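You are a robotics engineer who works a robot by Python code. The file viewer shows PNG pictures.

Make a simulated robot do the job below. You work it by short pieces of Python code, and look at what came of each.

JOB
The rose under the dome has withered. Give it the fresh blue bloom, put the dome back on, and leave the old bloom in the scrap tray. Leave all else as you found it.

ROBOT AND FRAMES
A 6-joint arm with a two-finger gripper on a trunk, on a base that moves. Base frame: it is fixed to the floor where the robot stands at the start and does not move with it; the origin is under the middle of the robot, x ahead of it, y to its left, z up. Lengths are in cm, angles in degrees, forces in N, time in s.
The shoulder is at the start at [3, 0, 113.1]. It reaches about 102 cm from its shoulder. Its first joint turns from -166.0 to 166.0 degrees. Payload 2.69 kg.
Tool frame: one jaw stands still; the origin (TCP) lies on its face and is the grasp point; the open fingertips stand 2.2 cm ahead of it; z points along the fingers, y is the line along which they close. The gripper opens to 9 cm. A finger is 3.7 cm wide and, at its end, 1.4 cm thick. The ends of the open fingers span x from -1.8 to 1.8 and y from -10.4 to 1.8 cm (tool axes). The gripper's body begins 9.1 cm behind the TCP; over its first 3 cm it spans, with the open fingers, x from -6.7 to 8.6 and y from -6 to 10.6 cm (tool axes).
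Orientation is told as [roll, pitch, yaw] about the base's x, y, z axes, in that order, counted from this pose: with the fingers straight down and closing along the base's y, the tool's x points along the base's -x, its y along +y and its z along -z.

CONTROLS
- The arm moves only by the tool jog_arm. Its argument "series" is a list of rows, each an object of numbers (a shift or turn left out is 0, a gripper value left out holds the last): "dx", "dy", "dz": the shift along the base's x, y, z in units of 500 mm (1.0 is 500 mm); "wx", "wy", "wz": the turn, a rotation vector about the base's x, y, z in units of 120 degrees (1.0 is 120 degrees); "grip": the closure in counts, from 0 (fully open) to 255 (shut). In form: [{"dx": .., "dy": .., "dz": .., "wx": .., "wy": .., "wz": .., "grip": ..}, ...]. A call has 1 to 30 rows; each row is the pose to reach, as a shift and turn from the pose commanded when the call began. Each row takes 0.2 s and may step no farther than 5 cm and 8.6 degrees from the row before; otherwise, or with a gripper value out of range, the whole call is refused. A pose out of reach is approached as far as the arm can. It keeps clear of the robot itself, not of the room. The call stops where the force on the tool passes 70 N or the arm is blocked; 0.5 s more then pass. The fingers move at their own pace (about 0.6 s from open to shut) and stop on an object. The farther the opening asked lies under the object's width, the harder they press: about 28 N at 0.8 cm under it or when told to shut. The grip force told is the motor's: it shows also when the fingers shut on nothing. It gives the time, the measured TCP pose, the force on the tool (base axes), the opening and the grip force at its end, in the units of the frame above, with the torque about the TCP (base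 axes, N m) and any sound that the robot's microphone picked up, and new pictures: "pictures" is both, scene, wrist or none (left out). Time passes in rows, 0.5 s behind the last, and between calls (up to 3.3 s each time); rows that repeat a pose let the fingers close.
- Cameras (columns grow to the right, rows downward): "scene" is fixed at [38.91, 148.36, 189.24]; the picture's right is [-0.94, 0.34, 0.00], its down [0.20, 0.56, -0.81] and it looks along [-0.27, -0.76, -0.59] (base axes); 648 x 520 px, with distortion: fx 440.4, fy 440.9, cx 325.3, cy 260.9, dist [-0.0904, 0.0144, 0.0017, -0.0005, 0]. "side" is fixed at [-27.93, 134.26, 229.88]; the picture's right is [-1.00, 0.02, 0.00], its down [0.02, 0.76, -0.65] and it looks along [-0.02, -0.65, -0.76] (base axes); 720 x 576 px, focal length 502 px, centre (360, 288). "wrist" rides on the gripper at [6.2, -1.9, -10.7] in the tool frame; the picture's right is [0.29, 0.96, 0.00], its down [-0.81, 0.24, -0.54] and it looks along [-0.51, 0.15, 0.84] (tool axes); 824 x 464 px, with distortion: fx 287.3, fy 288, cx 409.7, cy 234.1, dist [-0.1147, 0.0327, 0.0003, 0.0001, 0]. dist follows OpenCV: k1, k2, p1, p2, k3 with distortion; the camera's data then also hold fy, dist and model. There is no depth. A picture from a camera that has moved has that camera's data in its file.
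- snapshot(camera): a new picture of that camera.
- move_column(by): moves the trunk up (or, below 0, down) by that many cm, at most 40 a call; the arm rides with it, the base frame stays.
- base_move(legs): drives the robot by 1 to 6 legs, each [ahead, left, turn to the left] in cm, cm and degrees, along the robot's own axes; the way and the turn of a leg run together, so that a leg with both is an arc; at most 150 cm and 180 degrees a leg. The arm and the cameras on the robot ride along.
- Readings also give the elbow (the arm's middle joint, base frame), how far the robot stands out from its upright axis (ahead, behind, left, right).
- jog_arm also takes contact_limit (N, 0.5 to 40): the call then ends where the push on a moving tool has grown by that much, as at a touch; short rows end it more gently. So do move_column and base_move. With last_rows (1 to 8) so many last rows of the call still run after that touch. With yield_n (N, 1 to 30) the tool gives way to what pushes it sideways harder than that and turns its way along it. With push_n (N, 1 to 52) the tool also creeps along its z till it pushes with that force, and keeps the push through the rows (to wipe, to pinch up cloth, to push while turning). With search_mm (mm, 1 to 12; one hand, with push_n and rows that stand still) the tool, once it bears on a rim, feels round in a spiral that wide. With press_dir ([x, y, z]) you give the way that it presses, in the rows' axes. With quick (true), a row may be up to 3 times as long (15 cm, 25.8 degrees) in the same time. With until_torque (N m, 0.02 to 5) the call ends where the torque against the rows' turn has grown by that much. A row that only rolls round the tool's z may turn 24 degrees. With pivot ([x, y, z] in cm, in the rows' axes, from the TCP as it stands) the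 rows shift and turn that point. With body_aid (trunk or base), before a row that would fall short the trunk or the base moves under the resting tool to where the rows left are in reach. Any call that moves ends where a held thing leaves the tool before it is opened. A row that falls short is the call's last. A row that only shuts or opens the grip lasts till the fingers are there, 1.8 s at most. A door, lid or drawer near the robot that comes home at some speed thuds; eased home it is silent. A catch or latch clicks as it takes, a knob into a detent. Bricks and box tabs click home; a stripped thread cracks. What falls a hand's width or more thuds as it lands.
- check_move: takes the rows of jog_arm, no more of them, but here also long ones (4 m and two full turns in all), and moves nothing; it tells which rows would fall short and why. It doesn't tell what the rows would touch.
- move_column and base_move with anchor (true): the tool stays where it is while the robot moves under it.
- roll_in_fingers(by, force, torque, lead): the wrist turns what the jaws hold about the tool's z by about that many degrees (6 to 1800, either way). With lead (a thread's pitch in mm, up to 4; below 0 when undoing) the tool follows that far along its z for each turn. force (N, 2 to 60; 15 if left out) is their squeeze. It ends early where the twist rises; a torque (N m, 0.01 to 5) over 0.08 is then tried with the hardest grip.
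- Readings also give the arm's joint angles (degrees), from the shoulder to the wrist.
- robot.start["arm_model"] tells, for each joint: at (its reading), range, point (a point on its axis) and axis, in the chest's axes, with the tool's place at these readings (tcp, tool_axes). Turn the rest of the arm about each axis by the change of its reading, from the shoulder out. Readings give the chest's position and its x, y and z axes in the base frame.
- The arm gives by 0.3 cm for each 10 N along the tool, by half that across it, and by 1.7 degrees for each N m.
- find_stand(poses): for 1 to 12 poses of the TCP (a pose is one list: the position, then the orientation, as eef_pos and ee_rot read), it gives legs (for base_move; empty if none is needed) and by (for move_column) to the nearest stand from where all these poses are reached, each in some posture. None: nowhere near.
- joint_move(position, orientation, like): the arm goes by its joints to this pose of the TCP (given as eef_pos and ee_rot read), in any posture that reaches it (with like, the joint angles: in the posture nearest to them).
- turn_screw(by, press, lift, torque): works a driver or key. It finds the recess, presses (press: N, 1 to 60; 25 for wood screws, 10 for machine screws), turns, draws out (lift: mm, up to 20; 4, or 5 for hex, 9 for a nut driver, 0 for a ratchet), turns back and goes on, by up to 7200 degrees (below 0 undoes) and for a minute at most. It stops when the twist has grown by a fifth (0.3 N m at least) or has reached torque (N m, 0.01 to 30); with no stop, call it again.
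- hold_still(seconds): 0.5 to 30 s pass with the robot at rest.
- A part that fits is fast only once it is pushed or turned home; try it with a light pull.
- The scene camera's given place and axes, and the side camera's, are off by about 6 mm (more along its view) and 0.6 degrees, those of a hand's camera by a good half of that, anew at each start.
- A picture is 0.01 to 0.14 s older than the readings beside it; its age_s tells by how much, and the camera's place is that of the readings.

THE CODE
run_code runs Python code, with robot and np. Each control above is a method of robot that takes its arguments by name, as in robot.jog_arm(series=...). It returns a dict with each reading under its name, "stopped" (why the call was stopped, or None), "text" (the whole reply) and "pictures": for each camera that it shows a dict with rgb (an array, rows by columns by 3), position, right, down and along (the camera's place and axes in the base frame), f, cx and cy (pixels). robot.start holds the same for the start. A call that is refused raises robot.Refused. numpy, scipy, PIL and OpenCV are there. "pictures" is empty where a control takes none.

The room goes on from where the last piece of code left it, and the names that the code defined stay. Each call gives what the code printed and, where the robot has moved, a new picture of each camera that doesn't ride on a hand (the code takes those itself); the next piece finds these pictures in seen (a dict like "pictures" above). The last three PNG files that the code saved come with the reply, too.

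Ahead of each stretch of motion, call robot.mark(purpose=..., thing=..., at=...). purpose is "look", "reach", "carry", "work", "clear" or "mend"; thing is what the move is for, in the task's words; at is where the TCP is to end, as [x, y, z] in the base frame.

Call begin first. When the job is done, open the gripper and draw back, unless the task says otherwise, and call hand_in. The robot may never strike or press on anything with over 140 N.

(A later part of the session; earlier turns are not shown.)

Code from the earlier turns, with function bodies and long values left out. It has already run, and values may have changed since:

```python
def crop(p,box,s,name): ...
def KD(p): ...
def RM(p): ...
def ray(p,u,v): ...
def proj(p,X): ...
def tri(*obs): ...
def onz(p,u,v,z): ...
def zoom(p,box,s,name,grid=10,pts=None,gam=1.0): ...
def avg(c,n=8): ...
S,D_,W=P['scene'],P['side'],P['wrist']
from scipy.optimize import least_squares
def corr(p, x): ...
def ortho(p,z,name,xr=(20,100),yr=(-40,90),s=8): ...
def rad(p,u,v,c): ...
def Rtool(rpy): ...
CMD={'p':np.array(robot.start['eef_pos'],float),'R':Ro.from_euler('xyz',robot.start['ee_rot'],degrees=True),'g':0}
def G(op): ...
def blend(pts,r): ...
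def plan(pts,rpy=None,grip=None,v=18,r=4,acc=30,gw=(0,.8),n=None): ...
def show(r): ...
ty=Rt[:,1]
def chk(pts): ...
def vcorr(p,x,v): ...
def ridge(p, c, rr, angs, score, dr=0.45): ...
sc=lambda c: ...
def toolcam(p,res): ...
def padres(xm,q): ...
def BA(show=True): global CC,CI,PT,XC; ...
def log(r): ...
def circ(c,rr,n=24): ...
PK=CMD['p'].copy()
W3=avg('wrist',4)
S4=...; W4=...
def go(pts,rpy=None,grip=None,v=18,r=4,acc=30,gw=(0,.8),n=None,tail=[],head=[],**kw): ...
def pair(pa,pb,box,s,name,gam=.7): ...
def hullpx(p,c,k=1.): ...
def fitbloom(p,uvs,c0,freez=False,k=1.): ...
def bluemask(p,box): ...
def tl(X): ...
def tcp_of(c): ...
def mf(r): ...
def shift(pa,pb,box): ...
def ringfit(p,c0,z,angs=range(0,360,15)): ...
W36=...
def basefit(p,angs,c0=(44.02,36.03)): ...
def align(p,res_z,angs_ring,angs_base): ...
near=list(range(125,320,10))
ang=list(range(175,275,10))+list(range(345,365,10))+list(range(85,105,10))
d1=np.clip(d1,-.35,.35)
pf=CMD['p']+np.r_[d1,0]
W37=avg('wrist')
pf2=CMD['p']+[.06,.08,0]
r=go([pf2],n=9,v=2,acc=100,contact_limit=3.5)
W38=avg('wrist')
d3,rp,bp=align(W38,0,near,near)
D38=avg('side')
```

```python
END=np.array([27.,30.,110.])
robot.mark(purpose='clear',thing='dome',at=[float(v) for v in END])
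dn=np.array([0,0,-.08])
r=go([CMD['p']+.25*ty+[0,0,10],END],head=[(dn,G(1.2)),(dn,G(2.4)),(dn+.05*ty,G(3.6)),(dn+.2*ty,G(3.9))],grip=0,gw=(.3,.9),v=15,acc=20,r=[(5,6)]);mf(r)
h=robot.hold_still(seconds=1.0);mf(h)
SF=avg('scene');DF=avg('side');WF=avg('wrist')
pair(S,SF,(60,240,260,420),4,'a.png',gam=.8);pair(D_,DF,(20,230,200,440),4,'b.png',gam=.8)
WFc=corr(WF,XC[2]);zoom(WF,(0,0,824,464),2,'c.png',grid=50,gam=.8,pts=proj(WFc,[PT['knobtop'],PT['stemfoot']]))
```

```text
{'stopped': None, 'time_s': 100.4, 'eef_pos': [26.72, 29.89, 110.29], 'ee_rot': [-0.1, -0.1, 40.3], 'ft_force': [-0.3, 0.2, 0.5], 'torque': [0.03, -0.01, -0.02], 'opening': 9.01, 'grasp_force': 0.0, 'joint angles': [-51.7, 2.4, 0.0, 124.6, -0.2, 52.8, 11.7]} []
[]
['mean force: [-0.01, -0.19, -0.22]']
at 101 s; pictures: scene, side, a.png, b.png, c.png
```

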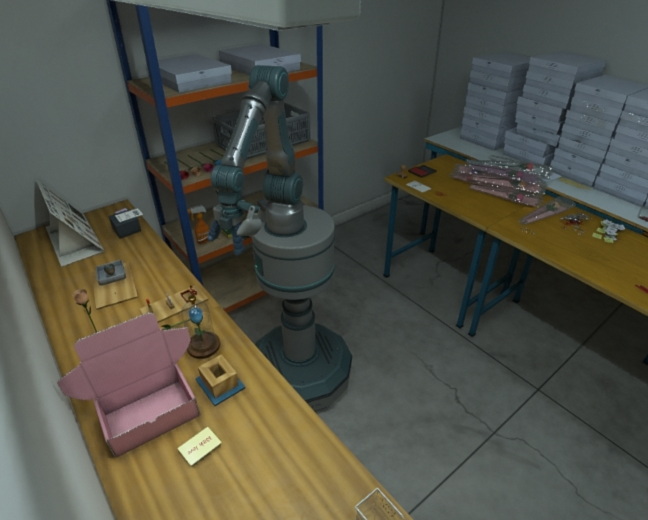

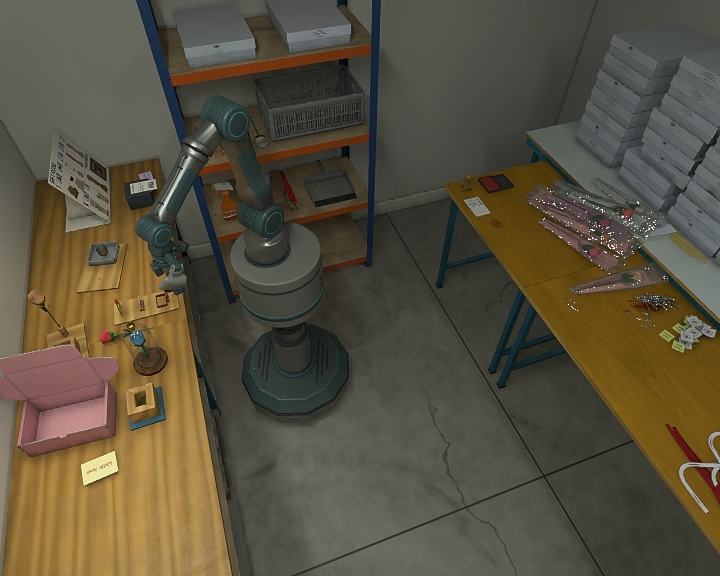

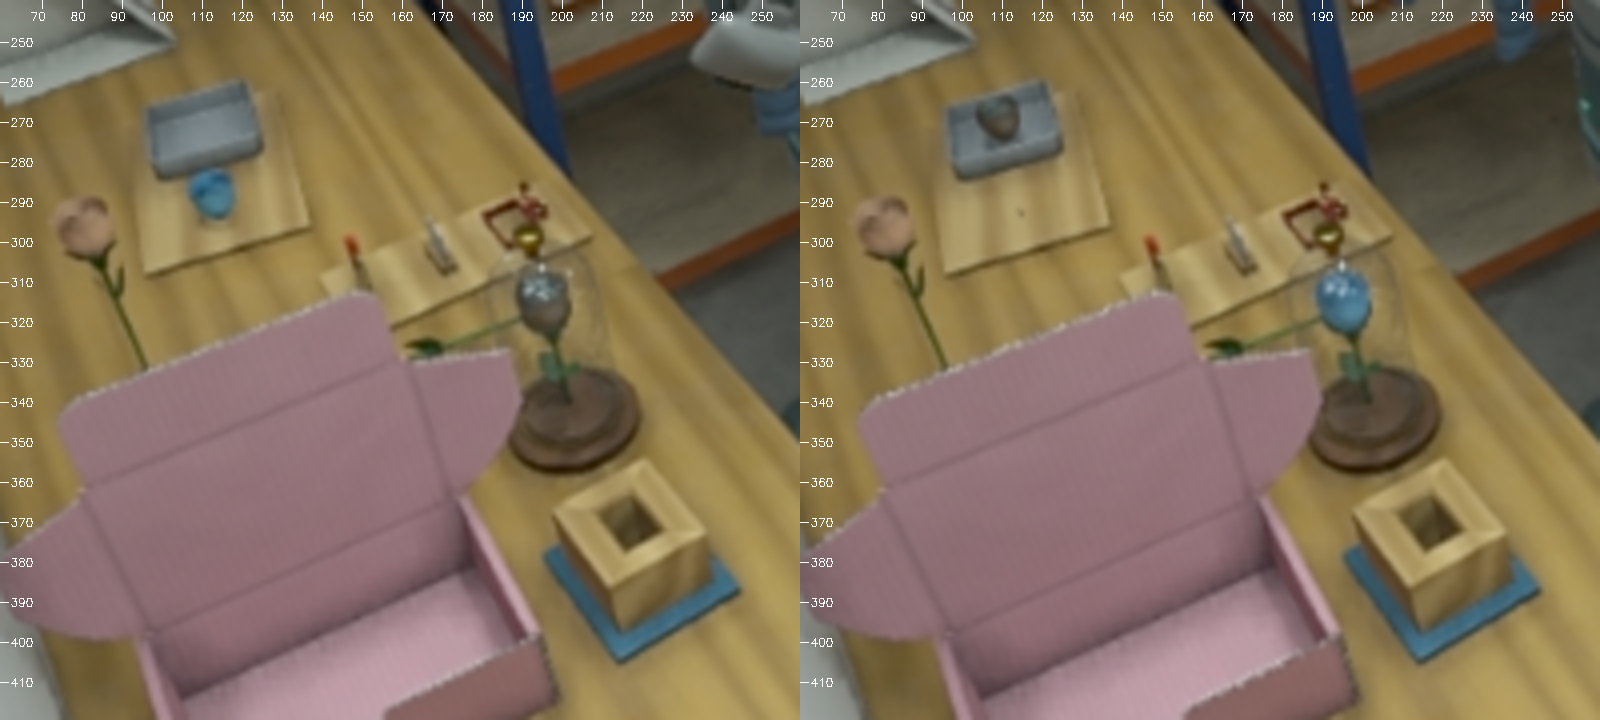

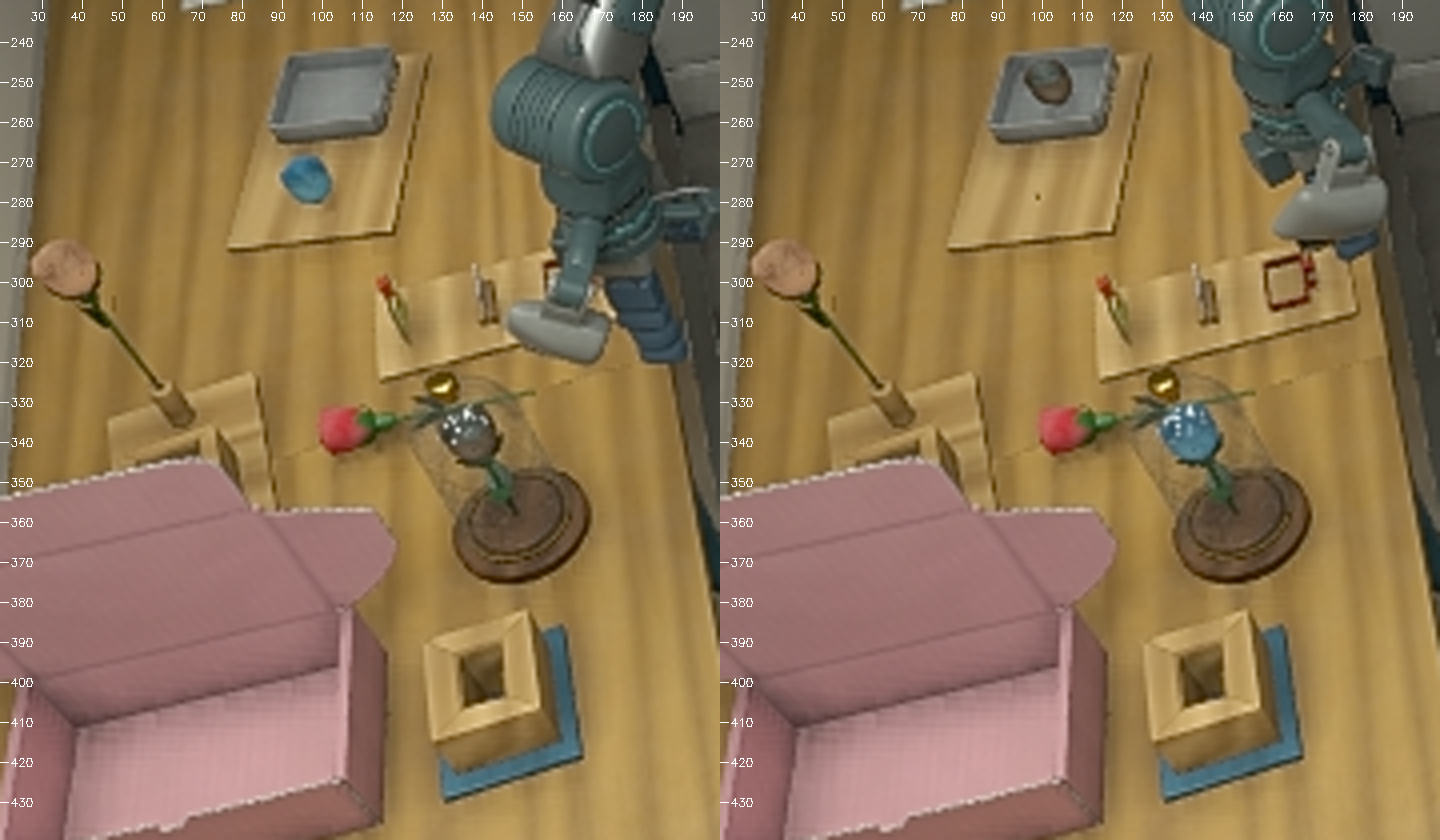

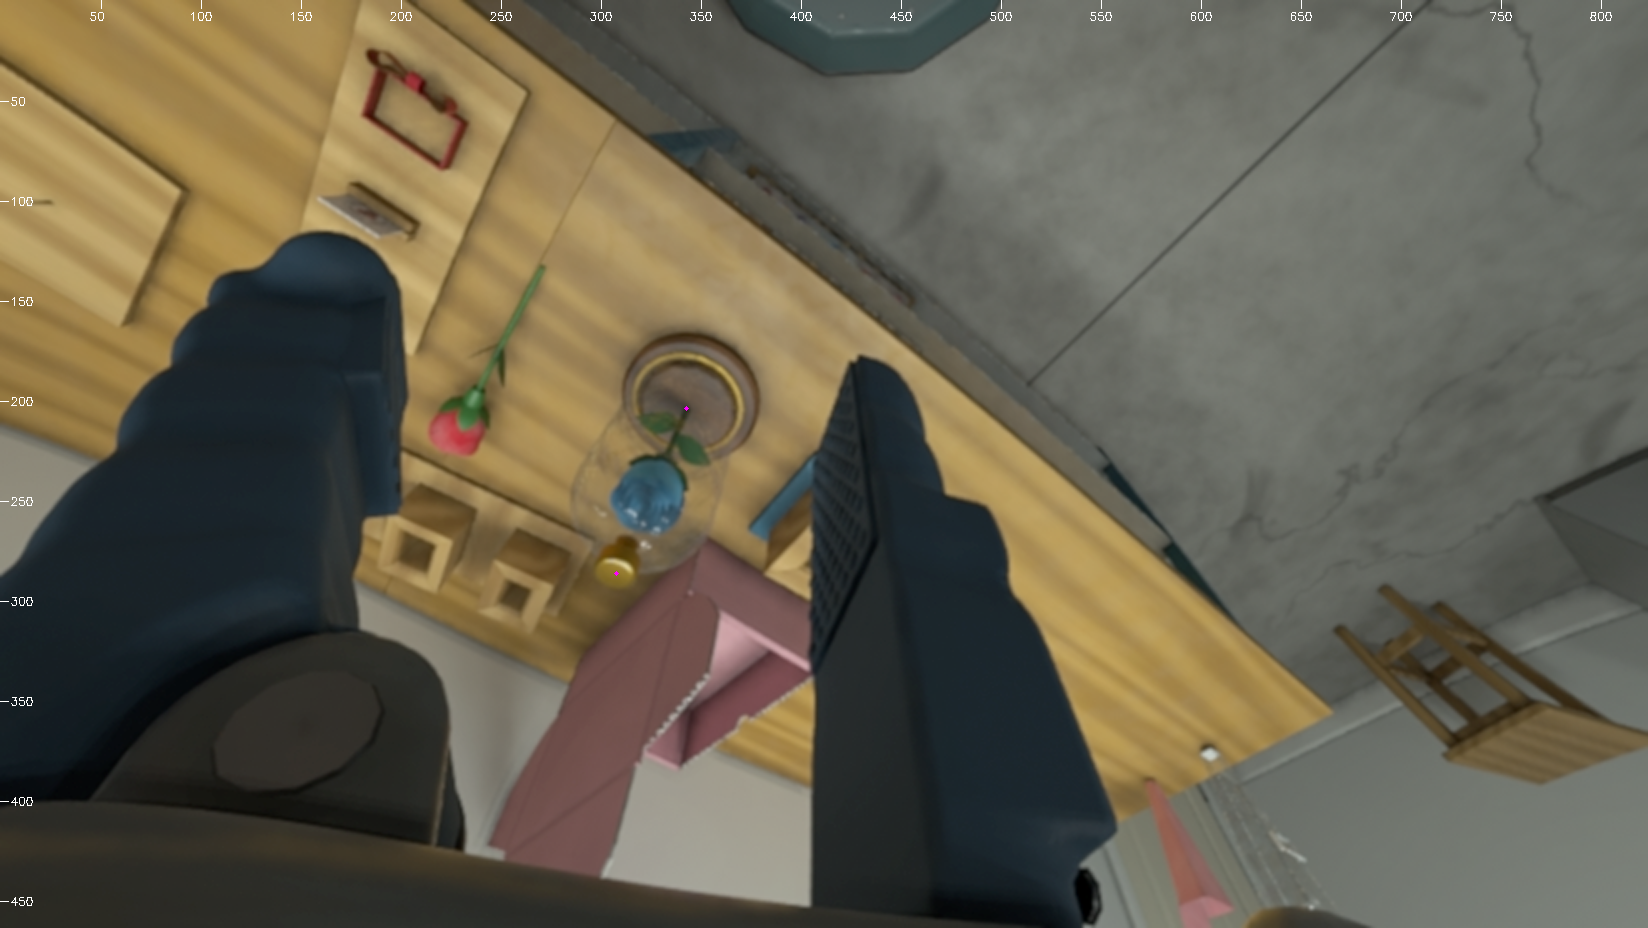

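Request:
hand_in()

```text
Handed in.
```

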